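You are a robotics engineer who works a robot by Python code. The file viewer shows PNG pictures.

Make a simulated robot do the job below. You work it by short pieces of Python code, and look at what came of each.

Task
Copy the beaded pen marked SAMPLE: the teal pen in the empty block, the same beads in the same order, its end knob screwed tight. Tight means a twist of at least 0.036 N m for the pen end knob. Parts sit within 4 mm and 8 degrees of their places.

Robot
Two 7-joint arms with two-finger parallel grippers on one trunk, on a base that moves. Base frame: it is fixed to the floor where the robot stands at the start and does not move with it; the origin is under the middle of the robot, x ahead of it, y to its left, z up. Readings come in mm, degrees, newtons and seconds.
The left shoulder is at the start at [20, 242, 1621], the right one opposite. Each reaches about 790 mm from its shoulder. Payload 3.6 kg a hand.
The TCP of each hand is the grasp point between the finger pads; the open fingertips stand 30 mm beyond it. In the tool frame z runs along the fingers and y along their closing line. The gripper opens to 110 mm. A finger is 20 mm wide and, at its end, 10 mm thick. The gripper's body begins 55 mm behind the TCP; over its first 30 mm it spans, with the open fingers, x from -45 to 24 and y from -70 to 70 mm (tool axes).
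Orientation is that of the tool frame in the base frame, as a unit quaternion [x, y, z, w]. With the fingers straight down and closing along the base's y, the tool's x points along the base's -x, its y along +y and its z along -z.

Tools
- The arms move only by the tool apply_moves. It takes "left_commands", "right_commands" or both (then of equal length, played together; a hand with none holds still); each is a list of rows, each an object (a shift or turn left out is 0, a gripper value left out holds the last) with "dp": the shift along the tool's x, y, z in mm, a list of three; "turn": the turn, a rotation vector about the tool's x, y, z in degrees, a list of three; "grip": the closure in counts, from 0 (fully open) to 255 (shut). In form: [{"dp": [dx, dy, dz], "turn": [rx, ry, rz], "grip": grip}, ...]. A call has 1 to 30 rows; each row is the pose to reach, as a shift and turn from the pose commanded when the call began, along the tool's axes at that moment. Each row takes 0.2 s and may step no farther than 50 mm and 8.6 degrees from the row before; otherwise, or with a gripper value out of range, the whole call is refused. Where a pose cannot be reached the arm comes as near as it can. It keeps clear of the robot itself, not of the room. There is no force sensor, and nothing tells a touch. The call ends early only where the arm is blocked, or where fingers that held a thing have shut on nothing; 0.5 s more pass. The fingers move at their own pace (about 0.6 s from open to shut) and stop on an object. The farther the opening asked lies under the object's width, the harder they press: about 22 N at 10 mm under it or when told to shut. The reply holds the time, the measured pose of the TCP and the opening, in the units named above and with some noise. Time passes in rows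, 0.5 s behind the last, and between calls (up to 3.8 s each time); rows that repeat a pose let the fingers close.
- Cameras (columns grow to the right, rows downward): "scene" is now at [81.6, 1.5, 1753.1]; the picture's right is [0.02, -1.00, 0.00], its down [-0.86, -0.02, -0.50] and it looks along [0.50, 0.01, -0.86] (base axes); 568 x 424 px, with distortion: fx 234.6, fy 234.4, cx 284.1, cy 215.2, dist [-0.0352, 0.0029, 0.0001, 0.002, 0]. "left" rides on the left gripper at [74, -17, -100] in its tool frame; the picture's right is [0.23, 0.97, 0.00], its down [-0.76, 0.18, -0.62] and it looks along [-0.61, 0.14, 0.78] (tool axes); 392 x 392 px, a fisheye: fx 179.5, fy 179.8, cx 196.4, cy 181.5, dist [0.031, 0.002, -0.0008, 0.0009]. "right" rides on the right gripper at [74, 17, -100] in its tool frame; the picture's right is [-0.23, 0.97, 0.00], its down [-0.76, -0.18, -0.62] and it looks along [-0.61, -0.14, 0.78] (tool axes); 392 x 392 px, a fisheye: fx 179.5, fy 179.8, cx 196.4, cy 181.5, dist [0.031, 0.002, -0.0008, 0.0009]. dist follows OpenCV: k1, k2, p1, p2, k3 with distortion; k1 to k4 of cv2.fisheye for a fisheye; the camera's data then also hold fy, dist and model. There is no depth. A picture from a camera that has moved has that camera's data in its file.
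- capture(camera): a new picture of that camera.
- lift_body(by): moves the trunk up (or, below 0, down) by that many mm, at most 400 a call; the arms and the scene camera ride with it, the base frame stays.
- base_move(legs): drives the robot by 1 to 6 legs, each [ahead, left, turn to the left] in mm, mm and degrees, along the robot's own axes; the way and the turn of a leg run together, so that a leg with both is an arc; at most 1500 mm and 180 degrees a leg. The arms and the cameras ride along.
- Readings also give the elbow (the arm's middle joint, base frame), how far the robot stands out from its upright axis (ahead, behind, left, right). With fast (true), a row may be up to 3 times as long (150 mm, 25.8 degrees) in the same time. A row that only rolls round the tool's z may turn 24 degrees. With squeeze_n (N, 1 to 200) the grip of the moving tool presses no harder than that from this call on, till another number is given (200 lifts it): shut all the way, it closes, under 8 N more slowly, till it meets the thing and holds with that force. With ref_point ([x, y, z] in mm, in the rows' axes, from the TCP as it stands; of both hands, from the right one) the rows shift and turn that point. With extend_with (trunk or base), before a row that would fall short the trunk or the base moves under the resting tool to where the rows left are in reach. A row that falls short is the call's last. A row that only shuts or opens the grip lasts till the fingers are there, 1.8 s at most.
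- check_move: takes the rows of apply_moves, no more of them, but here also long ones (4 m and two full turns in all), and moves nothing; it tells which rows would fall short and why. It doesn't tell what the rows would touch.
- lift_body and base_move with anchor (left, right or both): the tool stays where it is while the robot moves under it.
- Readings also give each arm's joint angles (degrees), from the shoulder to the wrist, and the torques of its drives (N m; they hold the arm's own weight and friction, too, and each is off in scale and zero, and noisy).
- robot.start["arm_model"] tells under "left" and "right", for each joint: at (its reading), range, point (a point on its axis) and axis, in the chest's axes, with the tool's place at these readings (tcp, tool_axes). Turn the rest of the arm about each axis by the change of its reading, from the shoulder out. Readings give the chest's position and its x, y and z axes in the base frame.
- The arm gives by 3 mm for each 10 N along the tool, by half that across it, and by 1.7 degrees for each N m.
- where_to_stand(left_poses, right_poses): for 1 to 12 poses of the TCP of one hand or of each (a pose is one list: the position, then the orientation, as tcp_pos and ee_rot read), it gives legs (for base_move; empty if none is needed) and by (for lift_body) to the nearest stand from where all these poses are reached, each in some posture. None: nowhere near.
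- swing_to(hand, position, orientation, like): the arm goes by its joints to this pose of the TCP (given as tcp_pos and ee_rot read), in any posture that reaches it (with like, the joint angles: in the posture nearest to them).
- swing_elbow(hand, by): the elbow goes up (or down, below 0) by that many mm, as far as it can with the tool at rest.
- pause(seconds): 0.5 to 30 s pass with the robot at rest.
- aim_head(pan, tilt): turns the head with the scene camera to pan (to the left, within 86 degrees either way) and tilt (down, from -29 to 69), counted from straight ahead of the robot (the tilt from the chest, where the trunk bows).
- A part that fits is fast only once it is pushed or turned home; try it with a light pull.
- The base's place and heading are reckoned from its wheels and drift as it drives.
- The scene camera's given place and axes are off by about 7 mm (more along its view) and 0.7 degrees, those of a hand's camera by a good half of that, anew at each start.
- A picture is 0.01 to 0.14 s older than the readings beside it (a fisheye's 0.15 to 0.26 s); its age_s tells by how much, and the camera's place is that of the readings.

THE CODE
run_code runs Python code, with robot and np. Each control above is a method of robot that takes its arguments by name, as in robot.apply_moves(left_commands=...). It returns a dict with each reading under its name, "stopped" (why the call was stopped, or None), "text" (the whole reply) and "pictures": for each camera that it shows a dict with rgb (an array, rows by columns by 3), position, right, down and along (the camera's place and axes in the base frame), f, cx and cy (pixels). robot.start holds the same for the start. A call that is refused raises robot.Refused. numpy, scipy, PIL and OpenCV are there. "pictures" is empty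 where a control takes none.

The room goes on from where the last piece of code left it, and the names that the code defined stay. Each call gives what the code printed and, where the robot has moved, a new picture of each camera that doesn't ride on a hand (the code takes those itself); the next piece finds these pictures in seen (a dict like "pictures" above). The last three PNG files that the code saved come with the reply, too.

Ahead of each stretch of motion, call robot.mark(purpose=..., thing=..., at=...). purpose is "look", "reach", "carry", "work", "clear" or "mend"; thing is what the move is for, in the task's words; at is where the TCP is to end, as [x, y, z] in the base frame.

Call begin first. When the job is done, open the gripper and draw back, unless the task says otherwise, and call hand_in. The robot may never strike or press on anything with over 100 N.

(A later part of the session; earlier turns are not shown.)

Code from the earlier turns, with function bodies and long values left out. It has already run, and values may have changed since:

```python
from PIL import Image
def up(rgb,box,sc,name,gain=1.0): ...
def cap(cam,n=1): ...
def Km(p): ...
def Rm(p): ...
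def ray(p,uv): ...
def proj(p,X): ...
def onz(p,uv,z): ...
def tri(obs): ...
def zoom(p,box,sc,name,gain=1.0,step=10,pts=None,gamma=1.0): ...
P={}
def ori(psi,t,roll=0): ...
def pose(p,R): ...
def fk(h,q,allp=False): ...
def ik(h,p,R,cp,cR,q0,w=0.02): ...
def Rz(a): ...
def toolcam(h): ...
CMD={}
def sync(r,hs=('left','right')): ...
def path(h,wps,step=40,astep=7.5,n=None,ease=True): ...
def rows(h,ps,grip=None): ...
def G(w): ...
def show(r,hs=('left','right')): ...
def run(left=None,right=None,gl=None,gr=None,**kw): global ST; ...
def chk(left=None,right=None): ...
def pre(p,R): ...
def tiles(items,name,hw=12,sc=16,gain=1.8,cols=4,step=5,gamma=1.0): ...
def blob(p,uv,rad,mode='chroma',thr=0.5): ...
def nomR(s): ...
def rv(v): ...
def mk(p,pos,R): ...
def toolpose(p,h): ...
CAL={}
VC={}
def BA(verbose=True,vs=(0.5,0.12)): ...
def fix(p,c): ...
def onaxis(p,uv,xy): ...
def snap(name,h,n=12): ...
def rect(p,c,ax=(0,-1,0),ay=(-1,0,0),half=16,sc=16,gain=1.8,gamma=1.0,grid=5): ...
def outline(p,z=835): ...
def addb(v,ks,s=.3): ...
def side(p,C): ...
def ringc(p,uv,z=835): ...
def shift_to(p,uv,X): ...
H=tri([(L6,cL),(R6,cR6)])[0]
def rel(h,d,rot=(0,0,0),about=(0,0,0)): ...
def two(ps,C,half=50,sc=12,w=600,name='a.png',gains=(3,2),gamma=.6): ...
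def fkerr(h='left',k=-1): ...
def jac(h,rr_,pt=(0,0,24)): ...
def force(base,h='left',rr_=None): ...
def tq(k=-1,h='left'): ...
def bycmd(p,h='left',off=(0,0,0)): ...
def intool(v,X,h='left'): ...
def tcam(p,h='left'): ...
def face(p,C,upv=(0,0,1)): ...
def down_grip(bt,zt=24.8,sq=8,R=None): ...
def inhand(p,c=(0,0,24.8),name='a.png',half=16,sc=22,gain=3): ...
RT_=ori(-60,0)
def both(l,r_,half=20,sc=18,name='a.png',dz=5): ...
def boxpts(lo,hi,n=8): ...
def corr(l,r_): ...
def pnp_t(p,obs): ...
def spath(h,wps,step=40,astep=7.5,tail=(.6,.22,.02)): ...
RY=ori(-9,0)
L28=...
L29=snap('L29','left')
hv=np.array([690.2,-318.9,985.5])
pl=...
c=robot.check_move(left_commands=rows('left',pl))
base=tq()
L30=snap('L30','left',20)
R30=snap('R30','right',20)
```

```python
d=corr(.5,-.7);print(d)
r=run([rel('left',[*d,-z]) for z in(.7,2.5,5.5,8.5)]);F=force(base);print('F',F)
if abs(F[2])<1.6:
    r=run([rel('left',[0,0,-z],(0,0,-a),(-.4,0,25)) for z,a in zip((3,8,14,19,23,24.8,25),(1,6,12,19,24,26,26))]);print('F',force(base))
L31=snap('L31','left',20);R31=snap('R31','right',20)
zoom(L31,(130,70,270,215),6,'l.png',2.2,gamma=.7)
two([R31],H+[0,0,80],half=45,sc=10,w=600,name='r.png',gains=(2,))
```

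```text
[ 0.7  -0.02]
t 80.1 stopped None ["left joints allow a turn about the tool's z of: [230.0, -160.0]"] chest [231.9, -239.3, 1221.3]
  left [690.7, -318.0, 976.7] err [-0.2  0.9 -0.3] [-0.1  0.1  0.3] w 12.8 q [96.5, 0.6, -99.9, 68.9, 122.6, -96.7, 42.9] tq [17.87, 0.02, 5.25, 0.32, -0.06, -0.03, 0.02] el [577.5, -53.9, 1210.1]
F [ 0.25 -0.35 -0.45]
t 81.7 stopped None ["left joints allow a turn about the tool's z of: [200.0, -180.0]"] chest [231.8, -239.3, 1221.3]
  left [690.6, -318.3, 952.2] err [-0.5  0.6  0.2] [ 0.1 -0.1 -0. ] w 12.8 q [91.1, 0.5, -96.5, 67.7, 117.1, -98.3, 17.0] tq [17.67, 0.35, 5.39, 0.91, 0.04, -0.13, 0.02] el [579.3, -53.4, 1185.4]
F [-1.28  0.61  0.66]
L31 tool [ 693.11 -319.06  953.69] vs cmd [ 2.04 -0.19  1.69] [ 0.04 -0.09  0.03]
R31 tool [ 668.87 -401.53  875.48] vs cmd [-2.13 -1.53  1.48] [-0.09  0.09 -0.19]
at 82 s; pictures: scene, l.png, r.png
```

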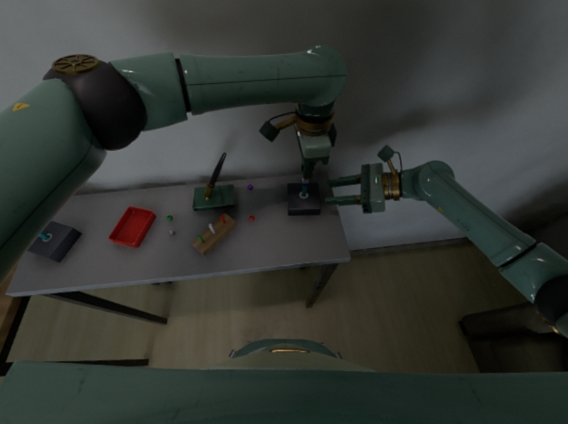

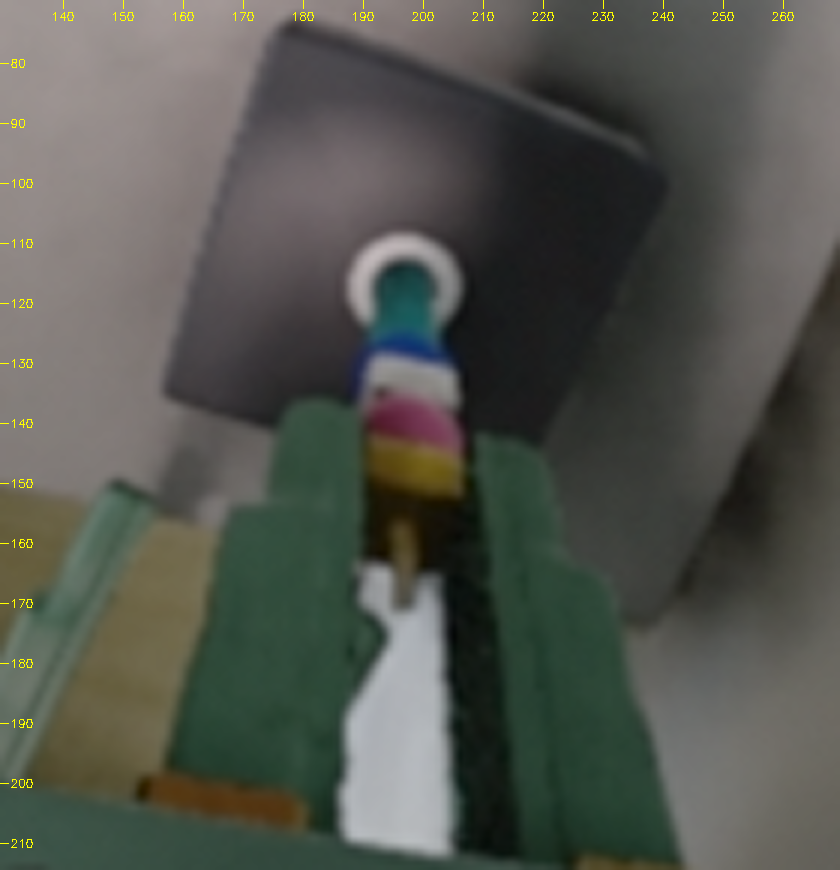

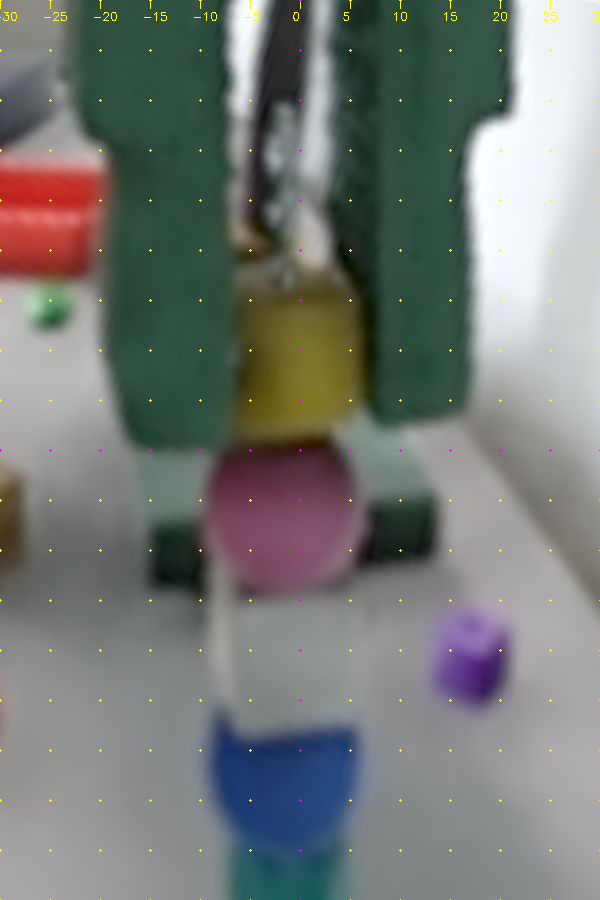

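```python
c0=np.array([655,35,0.])
Image.fromarray(np.hstack([rect(VC['S3'],c0+[0,0,805],half=80,sc=3,gain=2,grid=20),rect(VC['S2'],c0+[0,0,823],half=80,sc=3,gain=2,grid=20),rect(VC['L3'],c0+[0,0,823],half=80,sc=3,gain=2,grid=20),rect(L28,c0+[0,0,823],half=80,sc=3,gain=2,grid=20)])).save('a.png')
print(tri([(VC['L3'],(299.5,206)),(L28,(30.5,126)),(VC['S2'],(264.5,151))]),tri([(VC['L3'],(248,172)),(VC['S2'],(253,176))]))
print(onz(bycmd(L28),(16.5,111),0) is None, onz(mk(L28,np.array([704.3,233,850])+RY@CAL['TC']['left']['position'],RY@Rm(CAL['TC']['left'])),(16.7,111),805.7))
```

```text
(array([680.7 ,  73.78, 818.74]), [array([0.5, 0.7]), array([ 0.3, -0.6]), array([-0.2,  0.2])]) (array([576.6 , 101.98, 825.63]), [array([-0.2,  2.4]), array([-1.1,  0. ])])
False [664.58  40.26 805.7 ]
at 82 s; pictures: a.png
```

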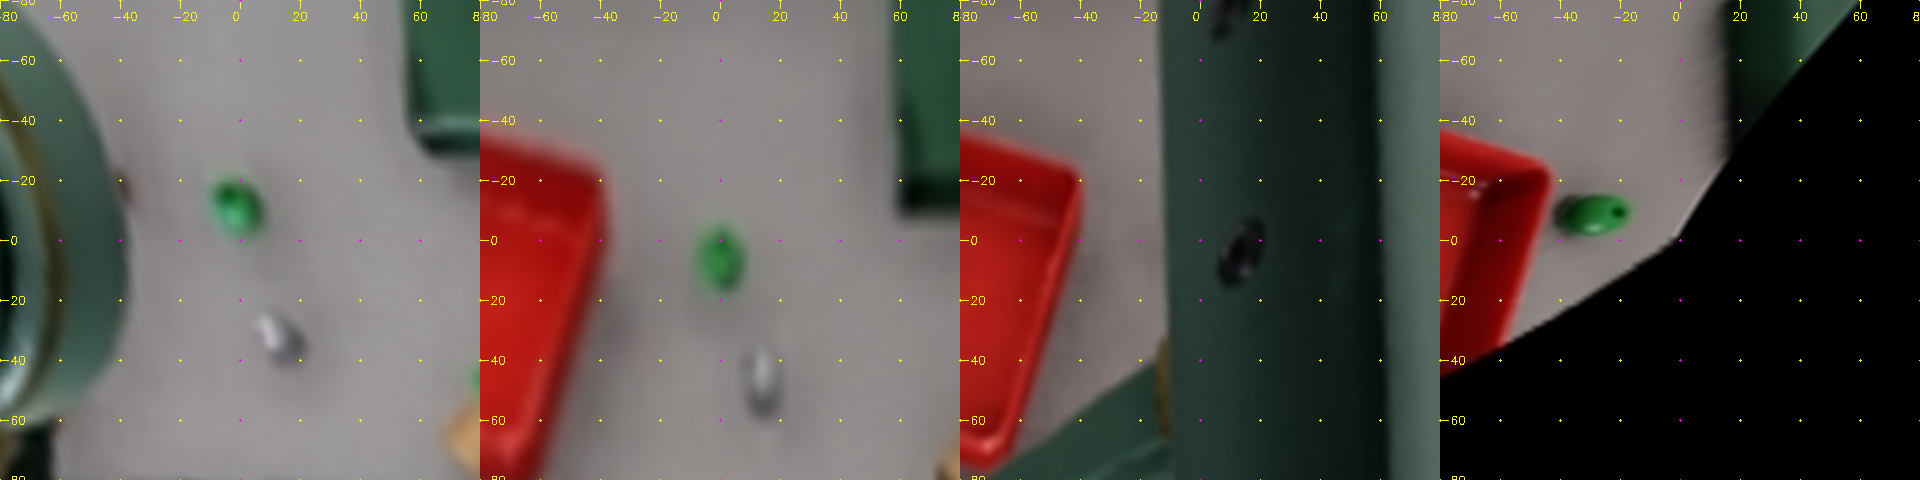

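```python
robot.mark(purpose='clear',thing='yellow bead',at=[688,-284,960])
r=run([rel('left',[0,0,-.5])],gl=G(28))
RG=ori(-63,0)
pl=spath('left',[([688.6,-285,959],CMD['left'][1]),([640,-200,962],ori(-80,0)),([628,-80,940],ori(-70,0)),([655,15,895],RG),([664,35,868],RG),([664.3,37,850],RG)],step=42,astep=6)
c=robot.check_move(left_commands=rows('left',pl));print(c['text'],len(pl))
if 'every row' in c['text']:
    robot.mark(purpose='reach',thing='green bead',at=[664,37,831])
    r=run(pl);fkerr()
    L32=snap('L32','left',20);R32=snap('R32','right',20);C32=CMD['left']
    zoom(L32,(60,40,330,220),4,'l.png',2.2,gamma=.7,step=20,pts=proj(L32,[P['green'],P['knob']]))
    two([R32],H+[0,0,70],half=50,sc=9,w=500,name='r.png',gains=(1.6,))
    c,rr=blob(L32,proj(L32,P['green']),9);c,rr=blob(L32,c,9);bt=onz(tcam(L32),c,44.7);print(c,rr,bt)
    t=tcam(L32);kt=intool('L32',P['knob'])
    Image.fromarray(np.hstack([rect(t,b,*face(t,b,(0,0,-1)),half=14,sc=20,gain=2,gamma=.7,grid=2) for b in(bt,kt)])).save('a.png')
```

```text
t 82.2 stopped None ["left joints allow a turn about the tool's z of: [200.0, -180.0]"] chest [231.7, -239.3, 1221.3]
  left [690.8, -318.1, 951.7] err [-0.3  0.8  0.2] [ 0.2  0.  -0. ] w 27.5 q [91.0, 0.4, -96.5, 67.7, 117.1, -98.3, 16.9] tq [17.95, 0.25, 5.01, 1.23, -0.1, -0.01, 0.07] el [578.3, -54.2, 1184.2]
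every row is in reach 13
t 85.0 stopped None ["left joints allow a turn about the tool's z of: [180.0, -160.0]"] chest [231.6, -238.8, 1222.1]
  left [665.5, 38.7, 849.6] err [ 1.2  1.7 -0.4] [0.3 0.1 0.1] w 27.5 q [81.4, 56.6, -102.5, 99.7, 98.7, -79.1, 11.6] tq [13.52, 2.21, 5.22, 2.14, -0.11, -0.03, 0.06] el [480.3, 228.8, 1161.0]
fk-cmd left [-0.11  1.99  1.92] [0.23 0.   0.11]
L32 tool [665.69  38.16 851.51] vs cmd [1.39 1.16 1.51] [0.15 0.04 0.12]
R32 tool [ 668.78 -401.36  875.66] vs cmd [-2.22 -1.36  1.66] [-0.11  0.08 -0.19]
[195.21 142.35] 9.202464371069478 [-0.33 -1.38 44.7 ]
at 85 s; pictures: scene, l.png, r.png, a.png
```

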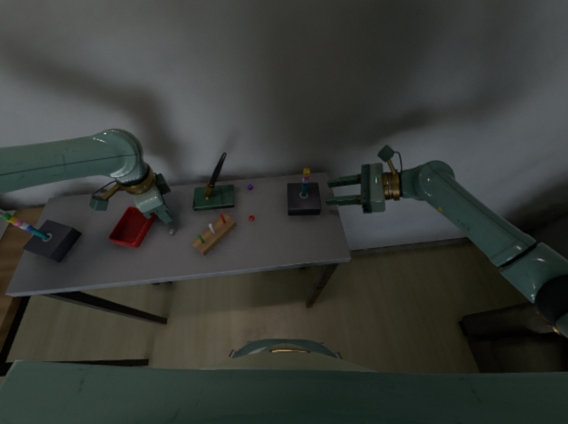

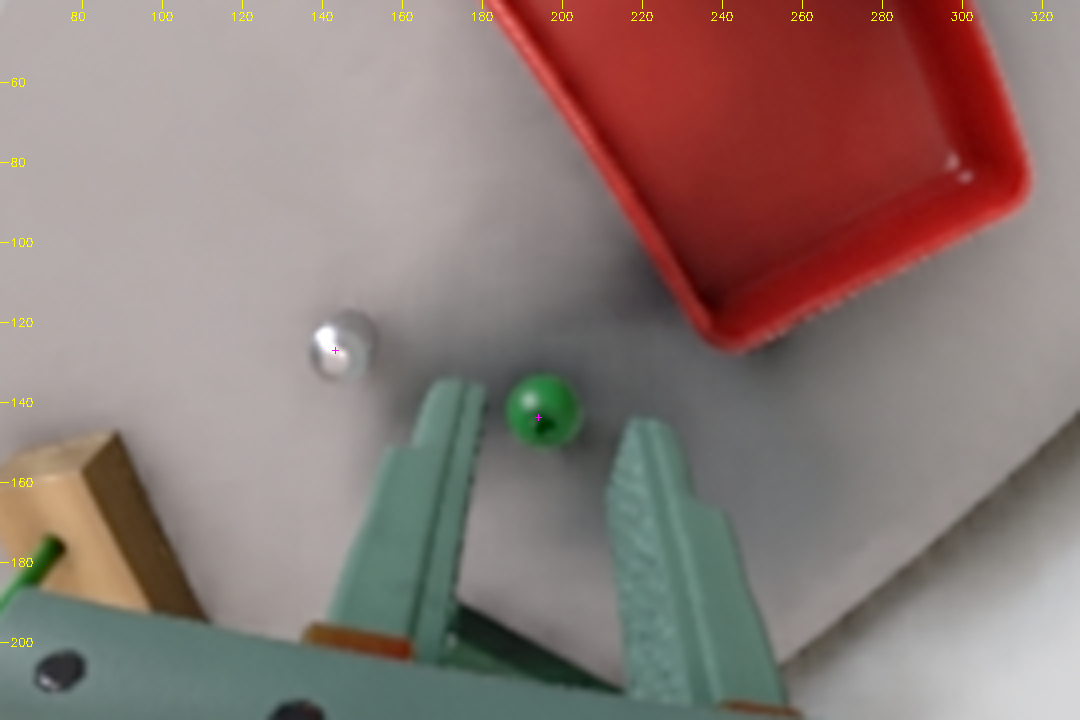

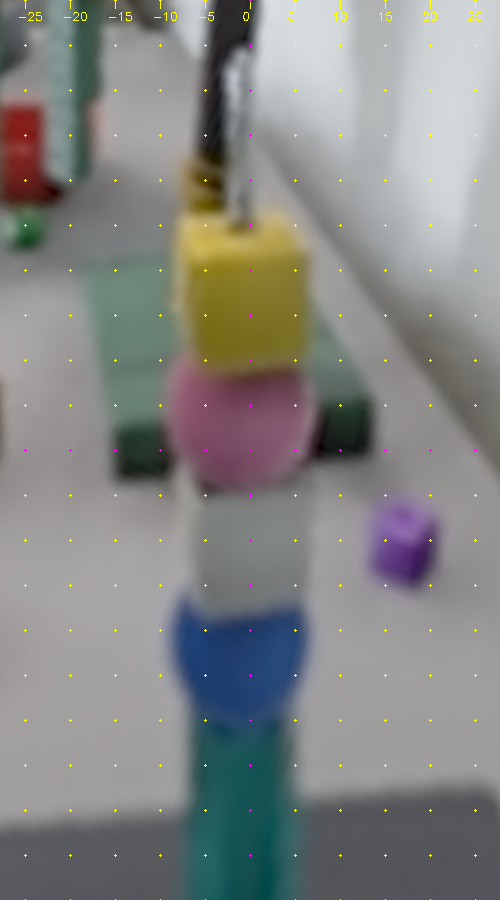

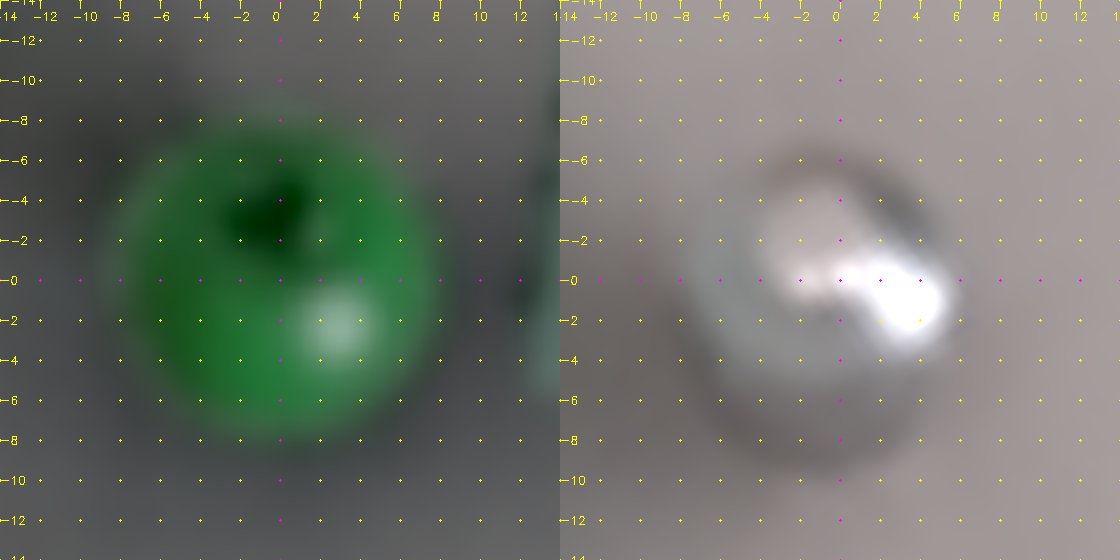

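```python
r=down_grip(bt+[.4,0,0],zt=25.3)
L33=snap('L33','left');C33=CMD['left'];inhand(L33,gain=2)
```

```text
t 87.5 stopped None ["left joints allow a turn about the tool's z of: [180.0, -160.0]"] chest [231.7, -238.7, 1222.1]
  left [664.8, 38.9, 830.1] err [ 1.8  2.5 -0.5] [ 0.1  0.1 -0.1] w 14.5 q [79.0, 55.3, -102.6, 97.5, 96.7, -76.7, 10.5] tq [14.09, 2.32, 5.1, 2.03, 0.03, -0.14, 0.06] el [482.7, 222.9, 1152.6]
L33 tool [664.55  36.91 831.73] vs cmd [1.51 0.47 1.13] [0.12 0.29 0.02]
at 88 s; pictures: scene, a.png
```

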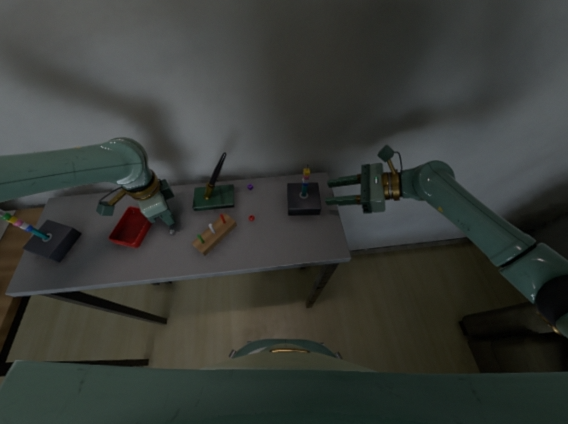

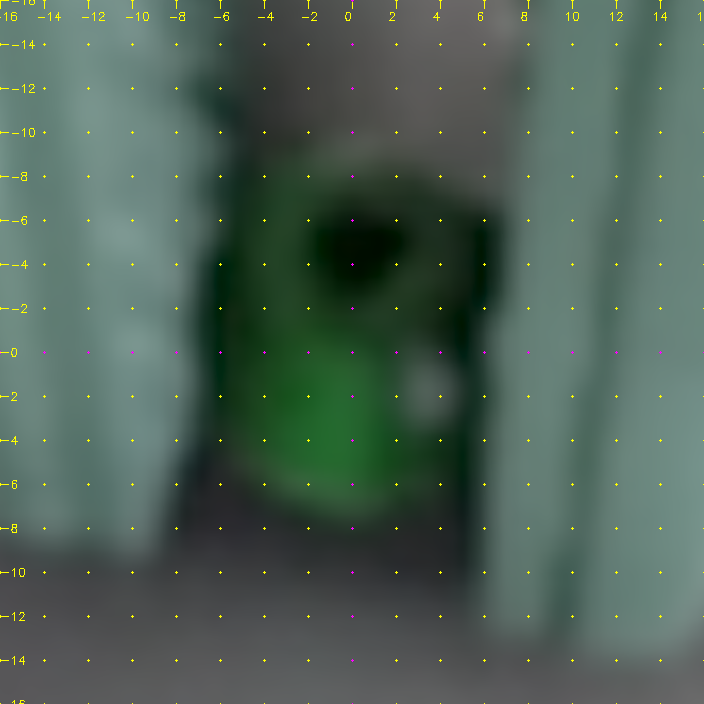

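```python
hv=np.array([690.4,-318.2,985.5])
pl=spath('left',[(CMD['left'][0]+[-1,-2,38],RG),([648,0,920],RG),([622,-100,980],RT_),([635,-210,1001],RT_),([680,-303,1003],RT_),(hv+[0,0,10],RT_),(hv,RT_)],step=42)
c=robot.check_move(left_commands=rows('left',pl));print(c['text'],len(pl))
robot.mark(purpose='carry',thing='green bead',at=[690,-318,964])
r=run(pl);fkerr();base=tq()
L34=snap('L34','left',20);R34=snap('R34','right',20)
both(L34,R34,half=16,sc=22,dz=3)
```

```text
every row is in reach 14
t 90.8 stopped None ["left joints allow a turn about the tool's z of: [230.0, -160.0]"] chest [231.6, -239.0, 1222.4]
  left [691.6, -318.1, 985.4] err [ 1.2  0.1 -0.1] [ 0.  -0.2 -0.1] w 14.5 q [97.4, 0.8, -99.7, 69.7, 123.5, -97.4, 43.2] tq [17.84, 0.87, 5.3, 0.61, -0.12, 0.02, 0.04] el [581.1, -50.9, 1219.7]
fk-cmd left [-0.48  0.83  0.57] [ 0.1  -0.09 -0.15]
L34 tool [ 690.62 -318.14  984.83] vs cmd [ 0.22  0.06 -0.67] [-0.03 -0.12 -0.12]
R34 tool [ 668.87 -401.63  875.48] vs cmd [-2.13 -1.63  1.48] [-0.09  0.09 -0.19]
at 91 s; pictures: scene, a.png
```

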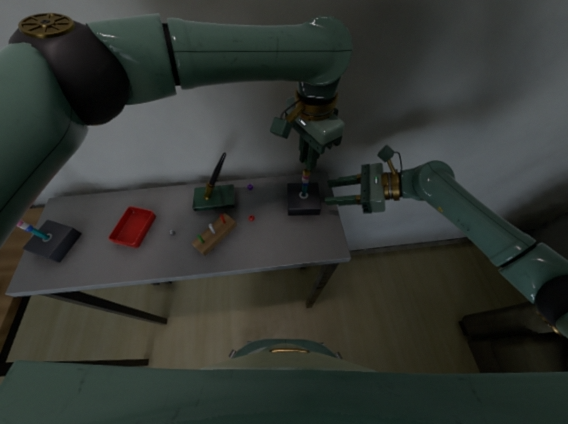

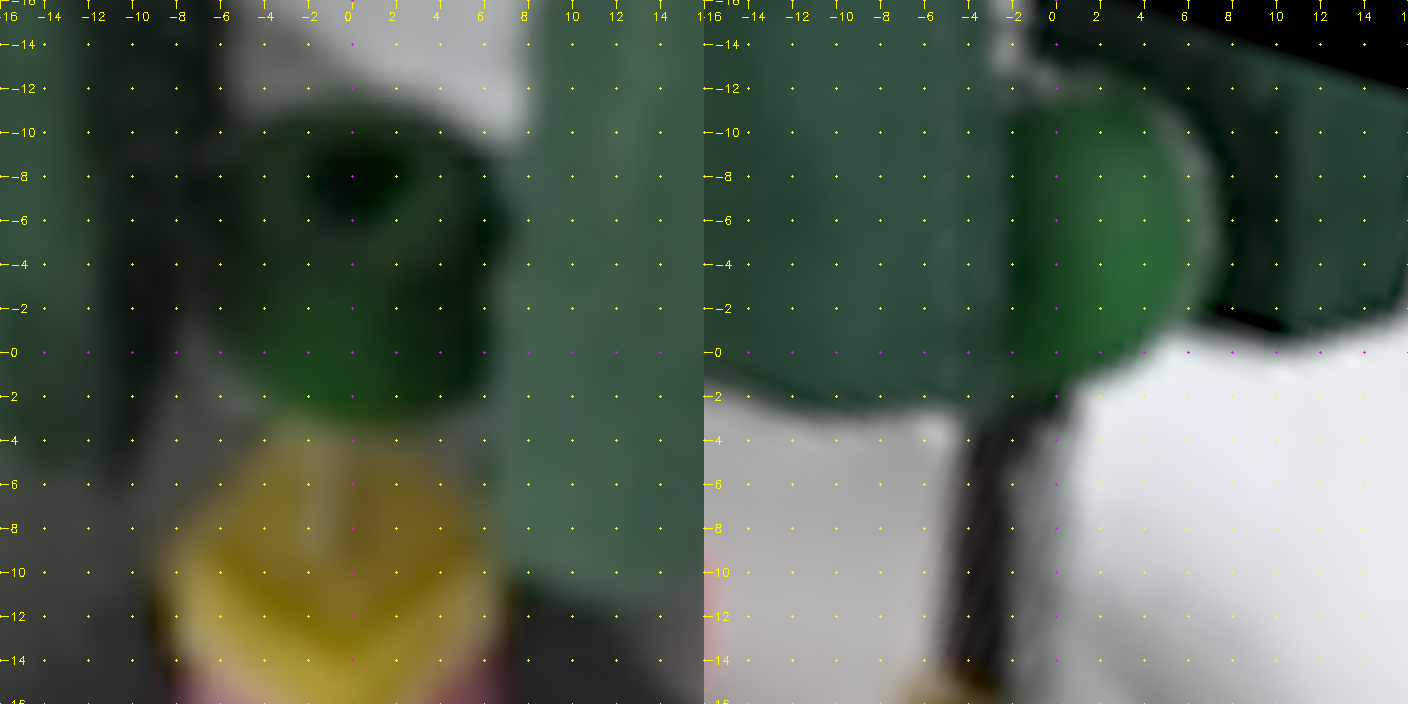

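```python
d=corr(.7,0);print(d)
r=run([rel('left',[*d,-z]) for z in(.5,2.2,5,8)]);F=force(base);print('F',F)
if abs(F[2])<1.6:
    r=run([rel('left',[0,0,-z]) for z in (3,7,11,12.8,13)]);print('F',force(base))
L35=snap('L35','left',20);R35=snap('R35','right',20);C35=CMD['left']
both(L35,R35,half=18,sc=20,dz=-8)
def atcmd(p,C): return mk(p,C[0]+C[1]@CAL['TC']['left']['position'],C[1]@Rm(CAL['TC']['left']))
K0=np.array([620,23,805.])
Image.fromarray(np.hstack([rect(q,K0,*face(q,K0),half=14,sc=20,gain=2,gamma=1,grid=2) for q in(atcmd(L32,C32),atcmd(L33,C33))])).save('b.png')
```

```text
[0.13 0.89]
t 92.0 stopped None ["left joints allow a turn about the tool's z of: [230.0, -160.0]"] chest [231.6, -238.9, 1222.4]
  left [691.5, -316.1, 976.9] err [ 1.   1.2 -0.6] [-0.  -0.3 -0.1] w 14.5 q [96.6, 1.1, -99.9, 69.9, 122.4, -96.6, 43.0] tq [18.3, 0.12, 5.46, 0.04, 0.01, -0.15, -0.01] el [582.1, -49.4, 1214.7]
F [0.26 0.26 0.92]
t 93.1 stopped None ["left joints allow a turn about the tool's z of: [230.0, -160.0]"] chest [231.6, -239.0, 1222.4]
  left [691.5, -317.6, 964.4] err [ 1.  -0.3 -0.1] [-0.  -0.3 -0.1] w 14.5 q [95.1, 0.8, -100.2, 69.2, 120.8, -95.6, 42.3] tq [17.86, 0.04, 5.21, 0.49, -0.07, -0.01, 0.02] el [582.1, -52.8, 1202.6]
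F [ 0.03 -0.27 -0.36]
L35 tool [ 691.3  -316.91  963.95] vs cmd [ 0.76  0.41 -0.55] [ 0.1  -0.15 -0.1 ]
R35 tool [ 668.77 -401.53  875.58] vs cmd [-2.23 -1.53  1.58] [-0.09  0.09 -0.19]
at 93 s; pictures: scene, a.png, b.png
```

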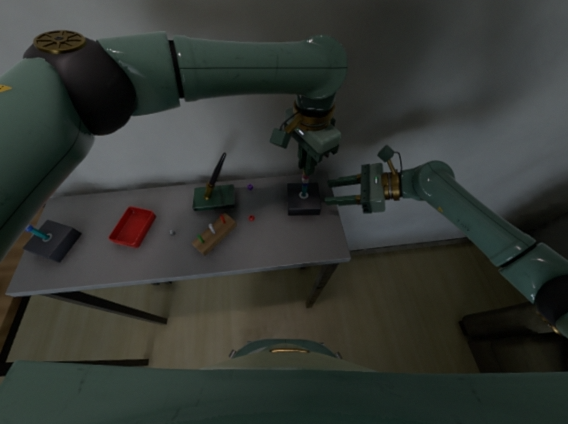

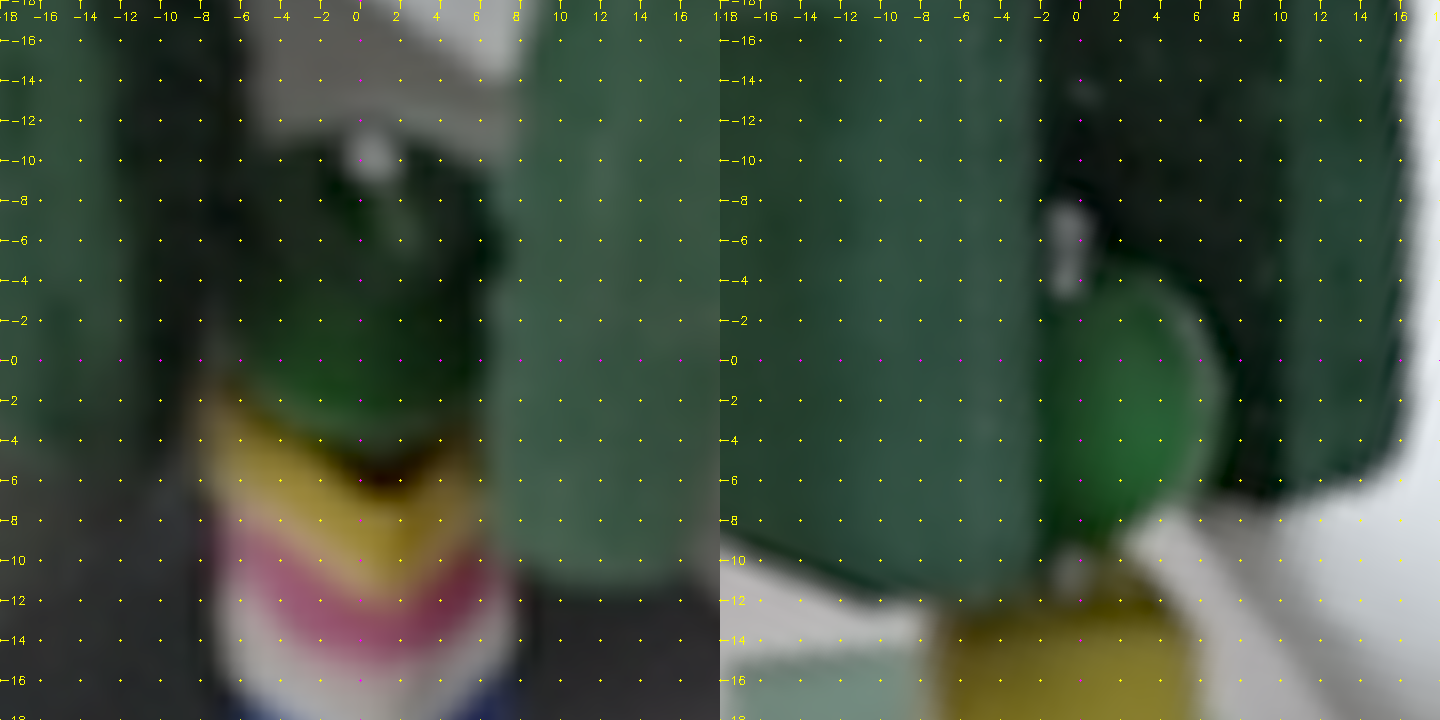

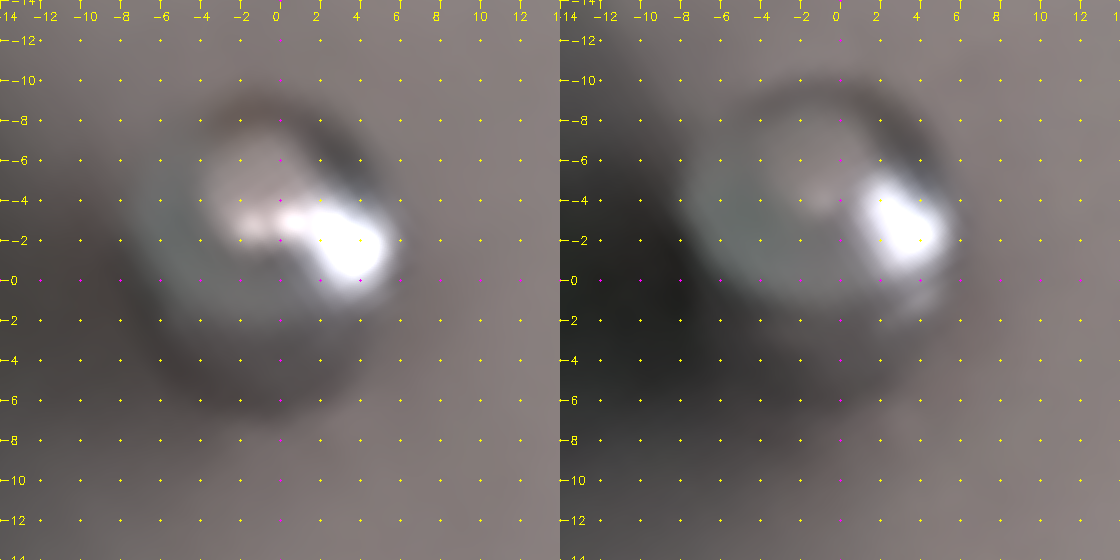

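```python
robot.mark(purpose='clear',thing='green bead',at=[674,-289,975])
r=run([rel('left',[0,0,-1.3])],gl=G(28))
pl=spath('left',[([675,-290.5,974],RT_),([632,-200,972],RT_),([618,-80,940],RT_),([620,5,892],RT_),([620.8,20,866],RT_),([620.8,21,848],RT_)],step=42,astep=6)
c=robot.check_move(left_commands=rows('left',pl));print(c['text'],len(pl))
if 'every row' in c['text']:
    robot.mark(purpose='reach',thing='pen end knob',at=[621,21,831])
    r=run(pl);fkerr()
    L36=snap('L36','left',20);R36=snap('R36','right',20);C36=CMD['left'];S36=snap('S36','scene',12)
    two([R36],H+[0,0,70],half=50,sc=9,w=500,name='r.png',gains=(1.6,))
    t=tcam(L36)
    Image.fromarray(np.hstack([rect(t,[0,0,z],(0,-1,0),(1,0,0),half=14,sc=20,gain=2.2,grid=2) for z in(49.3,40)])).save('a.png')
    Image.fromarray(np.hstack([rect(p,[800,-600,0],half=300,sc=1,gain=2.5,grid=50) for p in(S36,VC['S2'],VC['R1'])])).save('b.png')
```

```text
t 93.9 stopped None ["left joints allow a turn about the tool's z of: [220.0, -160.0]"] chest [231.6, -239.0, 1222.4]
  left [691.0, -316.7, 963.5] err [0.5 0.6 0.3] [ 0.  -0.2 -0.1] w 28.2 q [95.0, 0.7, -100.3, 69.0, 120.7, -95.5, 42.2] tq [18.0, -0.08, 5.23, 0.51, -0.04, -0.06, 0.03] el [579.2, -50.6, 1203.2]
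every row is in reach 13
t 96.8 stopped None ["left joints allow a turn about the tool's z of: [190.0, -150.0]"] chest [231.5, -238.8, 1222.4]
  left [621.6, 22.9, 846.1] err [ 0.8  1.9 -1.9] [ 0.  -0.2 -0.1] w 28.2 q [81.9, 59.0, -106.3, 109.9, 93.4, -77.8, 23.1] tq [11.91, 2.55, 5.02, 2.1, -0.11, 0.02, 0.0] el [472.7, 233.7, 1160.7]
fk-cmd left [-0.36  2.08  0.71] [ 0.08 -0.09 -0.06]
L36 tool [621.64  20.77 847.64] vs cmd [ 0.84 -0.23 -0.36] [ 0.02 -0.07 -0.2 ]
R36 tool [ 668.79 -401.36  875.66] vs cmd [-2.21 -1.36  1.66] [-0.11  0.08 -0.19]
at 97 s; pictures: scene, r.png, a.png, b.png
```

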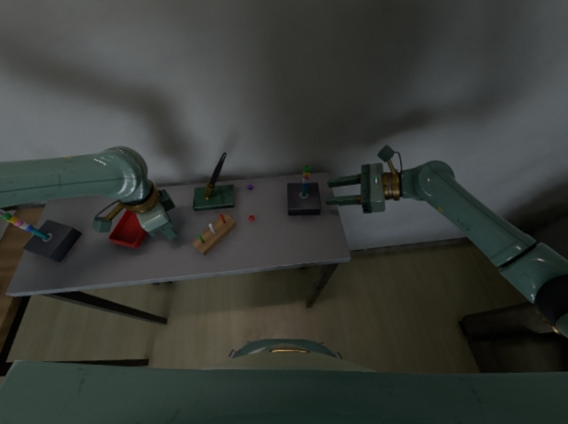

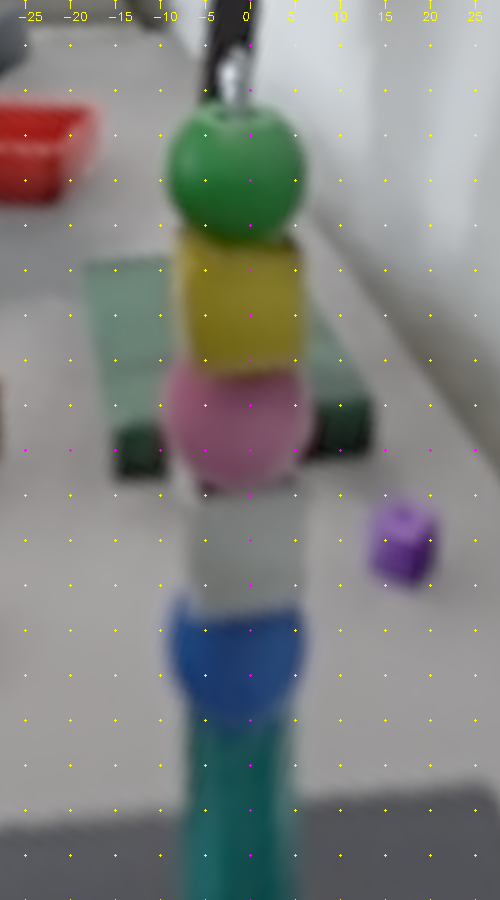

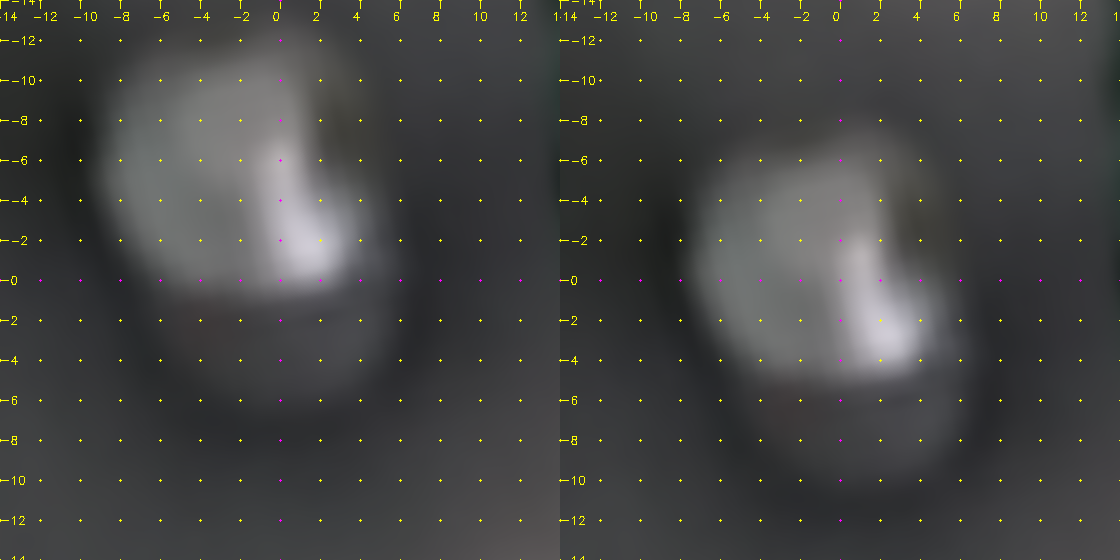

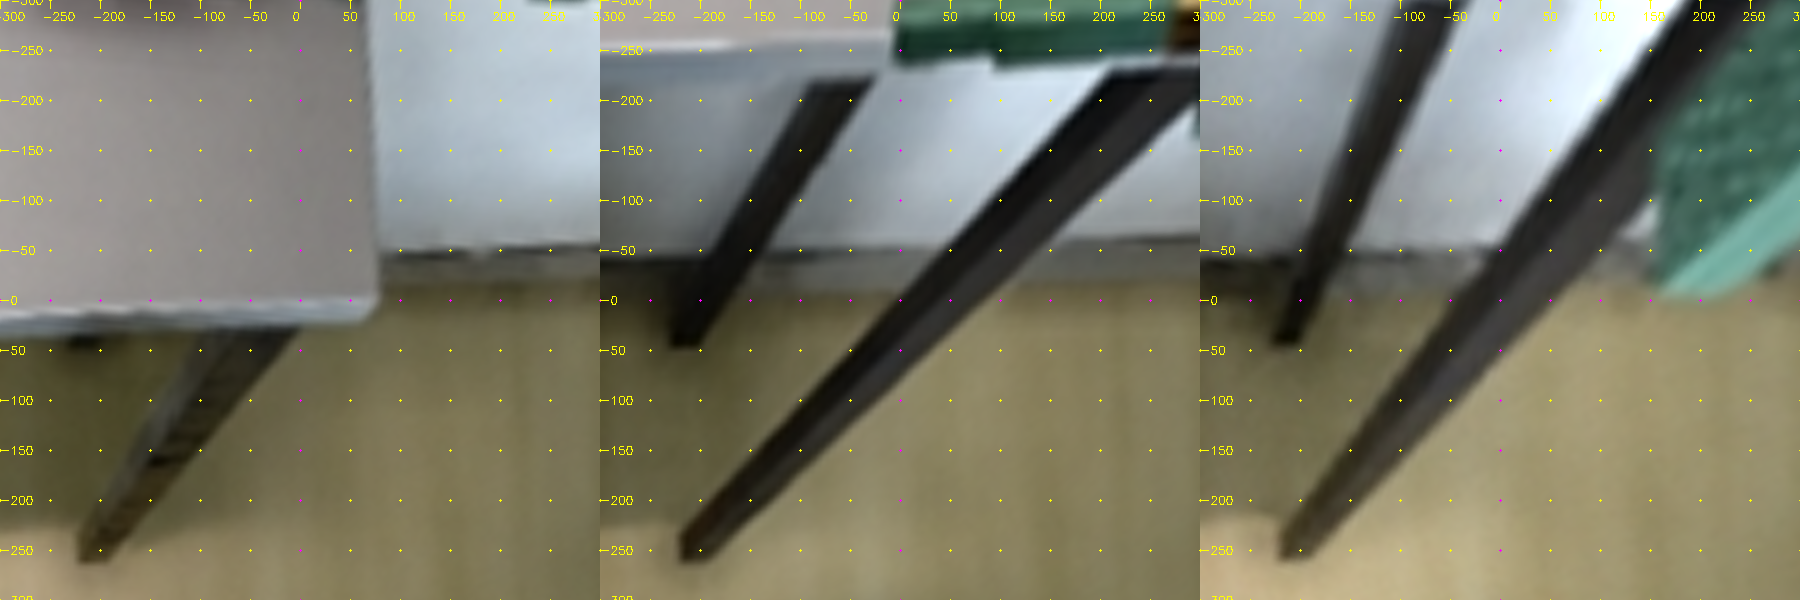

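```python
r=down_grip([-.2,.5,42.4],zt=25)
L37=snap('L37','left',20)
t=tcam(L37)
Image.fromarray(np.hstack([rect(t,[0,0,z],(0,-1,0),(1,0,0),half=14,sc=20,gain=2.5,grid=2,gamma=.8) for z in(32,22.6)])).save('a.png')
```

```text
t 99.1 stopped None ["left joints allow a turn about the tool's z of: [190.0, -150.0]"] chest [231.5, -238.7, 1222.4]
  left [622.0, 21.3, 830.0] err [ 0.7  0.2 -0.6] [ 0.   0.  -0.1] w 12.8 q [79.7, 57.6, -106.3, 107.5, 91.6, -75.7, 22.1] tq [12.44, 2.07, 4.81, 2.33, 0.03, -0.13, 0.06] el [473.4, 234.3, 1155.3]
L37 tool [623.64  22.32 830.55] vs cmd [ 2.31  1.25 -0.05] [ 0.05  0.   -0.08]
at 99 s; pictures: scene, a.png
```

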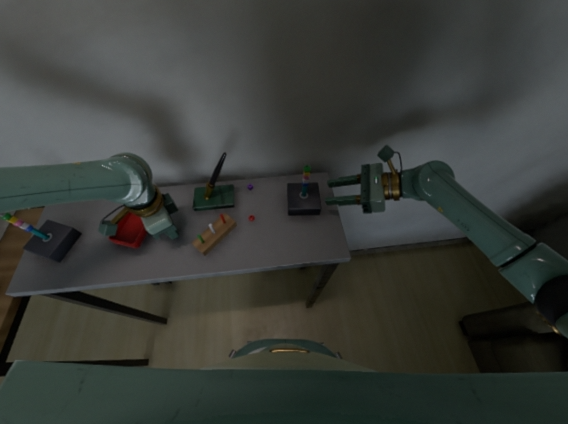

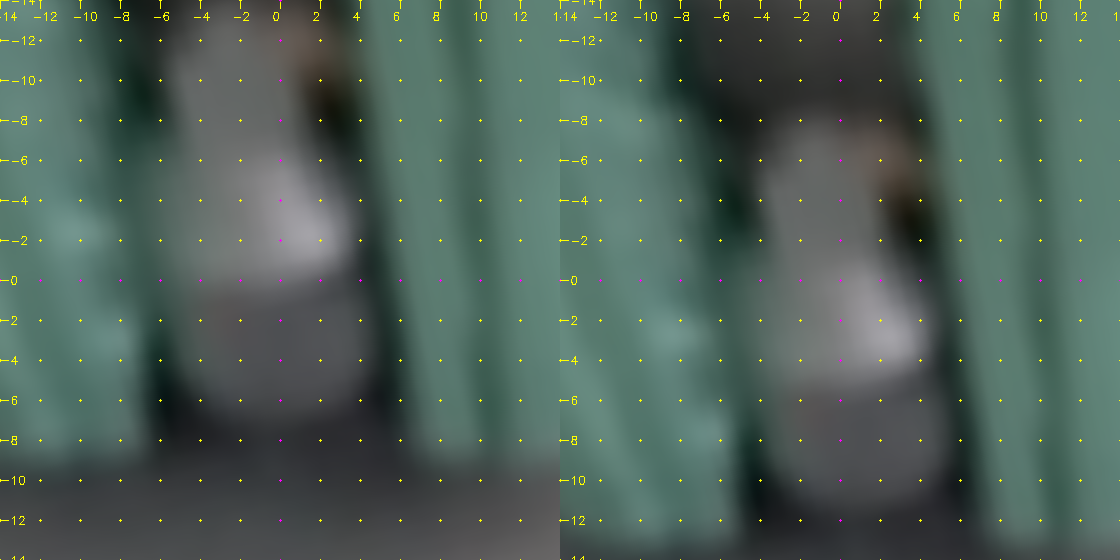

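```python
hv=np.array([690.9,-318.9,986])
pl=spath('left',[(CMD['left'][0]+[0,-2,38],RT_),([619,-15,920],RT_),([618,-110,980],RT_),([635,-210,1001],RT_),([680,-303,1003],RT_),(hv+[0,0,10],RT_),(hv,RT_)],step=42)
c=robot.check_move(left_commands=rows('left',pl));print(c['text'],len(pl))
robot.mark(purpose='carry',thing='pen end knob',at=[691,-319,980])
r=run(pl);fkerr();base=tq()
L38=snap('L38','left',20);R38=snap('R38','right',20)
both(L38,R38,half=16,sc=22,dz=3)
```

```text
every row is in reach 14
t 102.1 stopped None ["left joints allow a turn about the tool's z of: [230.0, -160.0]"] chest [231.8, -238.8, 1221.8]
  left [690.9, -318.2, 987.0] err [0.  0.7 1. ] [ 0.2  0.1 -0.1] w 12.8 q [97.8, 0.5, -99.9, 68.9, 124.3, -97.6, 42.8] tq [17.57, 0.88, 5.37, 0.49, -0.1, 0.02, 0.02] el [580.5, -55.2, 1218.8]
fk-cmd left [0.97 1.44 1.68] [ 0.17  0.11 -0.03]
L38 tool [ 693.35 -320.07  987.31] vs cmd [ 2.45 -1.17  1.31] [ 0.01 -0.01 -0.11]
R38 tool [ 668.88 -401.37  875.66] vs cmd [-2.12 -1.37  1.66] [-0.11  0.09 -0.19]
at 102 s; pictures: scene, a.png
```

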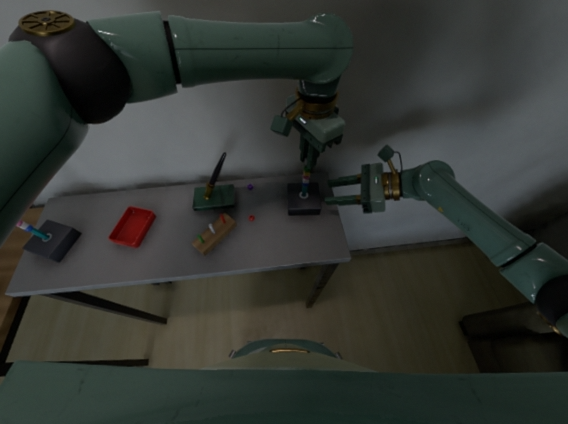

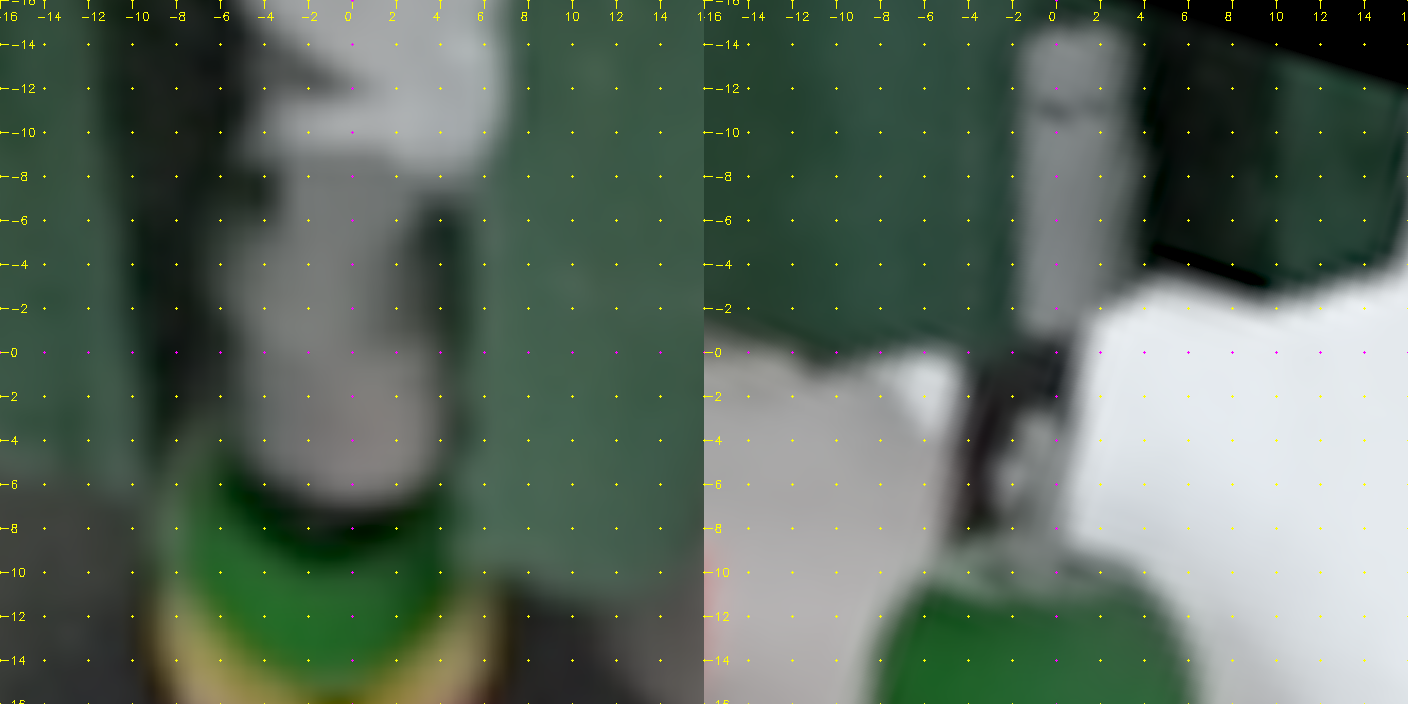

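```python
d=corr(.8,-.35);print(d)
r=run([rel('left',[*d,-z]) for z in(1,3,5,6.3,6.5)]);print('F',force(base))
L39=snap('L39','left',20);R39=snap('R39','right',20)
both(L39,R39,half=16,sc=22,dz=3)
```

```text
[0.46 0.69]
t 103.6 stopped None ["left joints allow a turn about the tool's z of: [230.0, -160.0]"] chest [231.4, -238.9, 1221.8]
  left [691.6, -318.4, 980.3] err [ 0.2 -0.2  0.8] [ 0.1  0.2 -0.2] w 12.9 q [97.2, 0.6, -100.0, 69.1, 123.4, -96.9, 42.7] tq [15.59, 0.21, 4.0, 0.54, -0.08, 0.06, 0.05] el [581.6, -52.9, 1215.5]
F [ 0.15 -0.48 -5.03]
L39 tool [ 692.25 -319.01  982.34] vs cmd [ 0.89 -0.79  2.84] [-0.11 -0.03 -0.03]
R39 tool [ 668.97 -401.33  875.23] vs cmd [-2.03 -1.33  1.23] [-0.03 -0.07 -0.18]
at 104 s; pictures: scene, a.png
```

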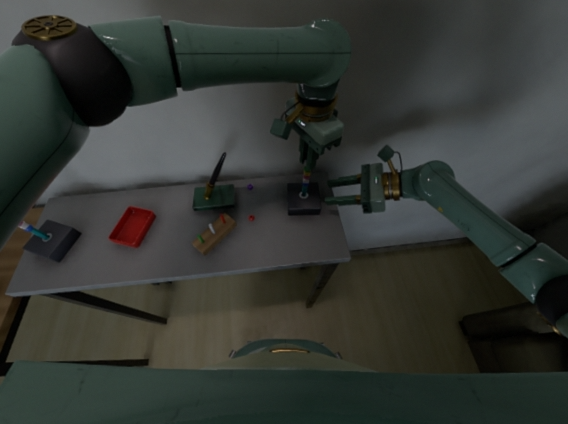

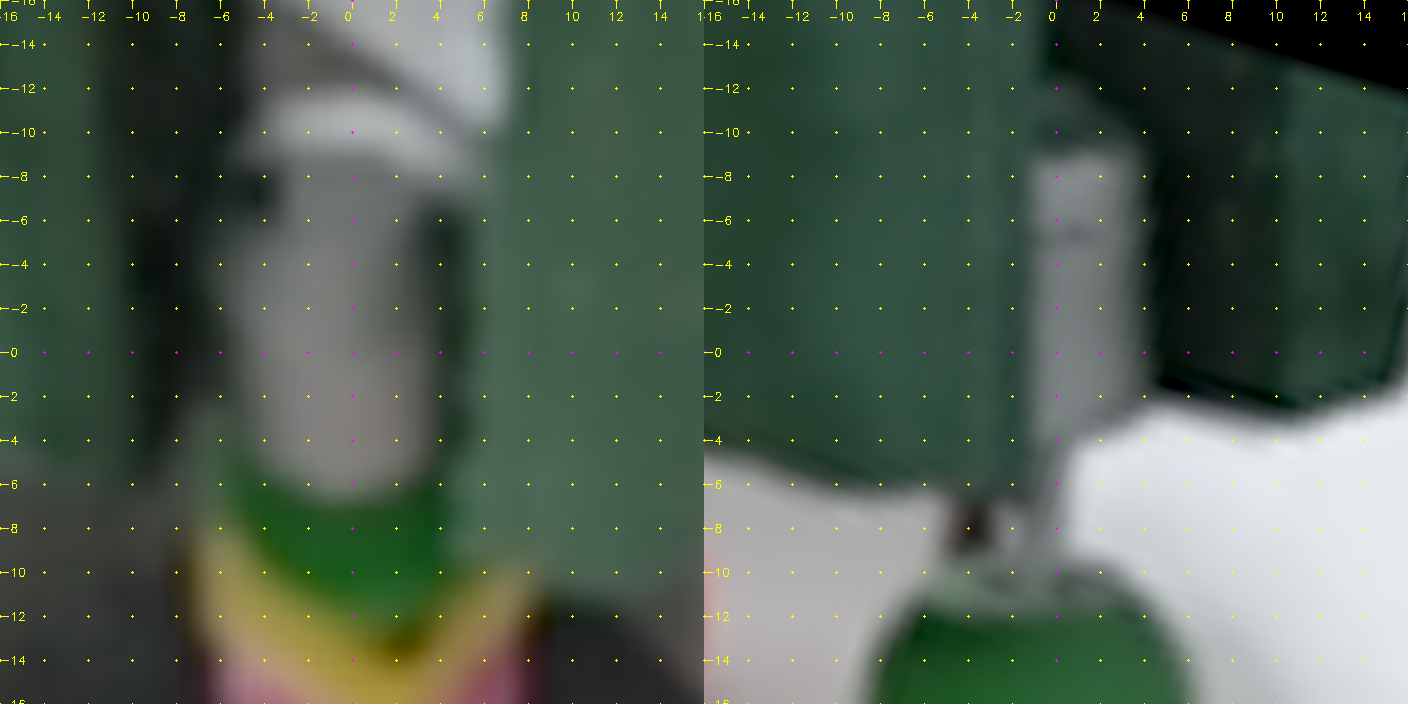

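```python
robot.mark(purpose='work',thing='pen end knob',at=[691,-319,975])
d=corr(-.55,0)
pl=[rel('left',[*d,0.3],(0,0,-a)) for a in(3,15,33,53,73,93,113,133,153,173,190,198,200)]
c=robot.check_move(left_commands=rows('left',pl));print(c['text'])
pl=[rel('left',[*d,0.3],(0,0,-a)) for a in(3,14,30,48,64,74,76)]
r=run(pl);print('F',force(base))
L40=snap('L40','left',20);R40=snap('R40','right',20)
both(L40,R40,half=16,sc=22,dz=3)
S40=snap('S40','scene',10);zoom(S40,(230,40,400,220),5,'b.png',2)
```

```text
left hand would fall short: row 11 (row 11: joint 3, 5, 7 at its end (1 is at the shoulder); short by 3.0 mm and 9.0 degrees; another posture of the arm reaches the last pose; with extend_with the robot looks for a place from which the rows are in reach)
t 105.3 stopped None ["left joints allow a turn about the tool's z of: [150.0, -230.0]"] chest [231.7, -238.8, 1221.8]
  left [691.9, -317.5, 980.1] err [0.6 1.4 0.3] [ 0.1 -0.2 -0.1] w 12.0 q [89.3, 1.1, -87.8, 69.1, 116.9, -108.4, -28.3] tq [16.81, -0.98, 5.11, 1.52, -0.01, -0.06, 0.0] el [582.8, -50.0, 1176.7]
F [-2.11 -0.17 -0.52]
L40 tool [ 692.39 -317.38  980.96] vs cmd [1.14 1.53 1.16] [ 0.01 -0.04 -0.05]
R40 tool [ 669.26 -401.26  875.31] vs cmd [-1.74 -1.26  1.31] [-0.05 -0.07 -0.18]
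at 105 s; pictures: scene, a.png, b.png
```

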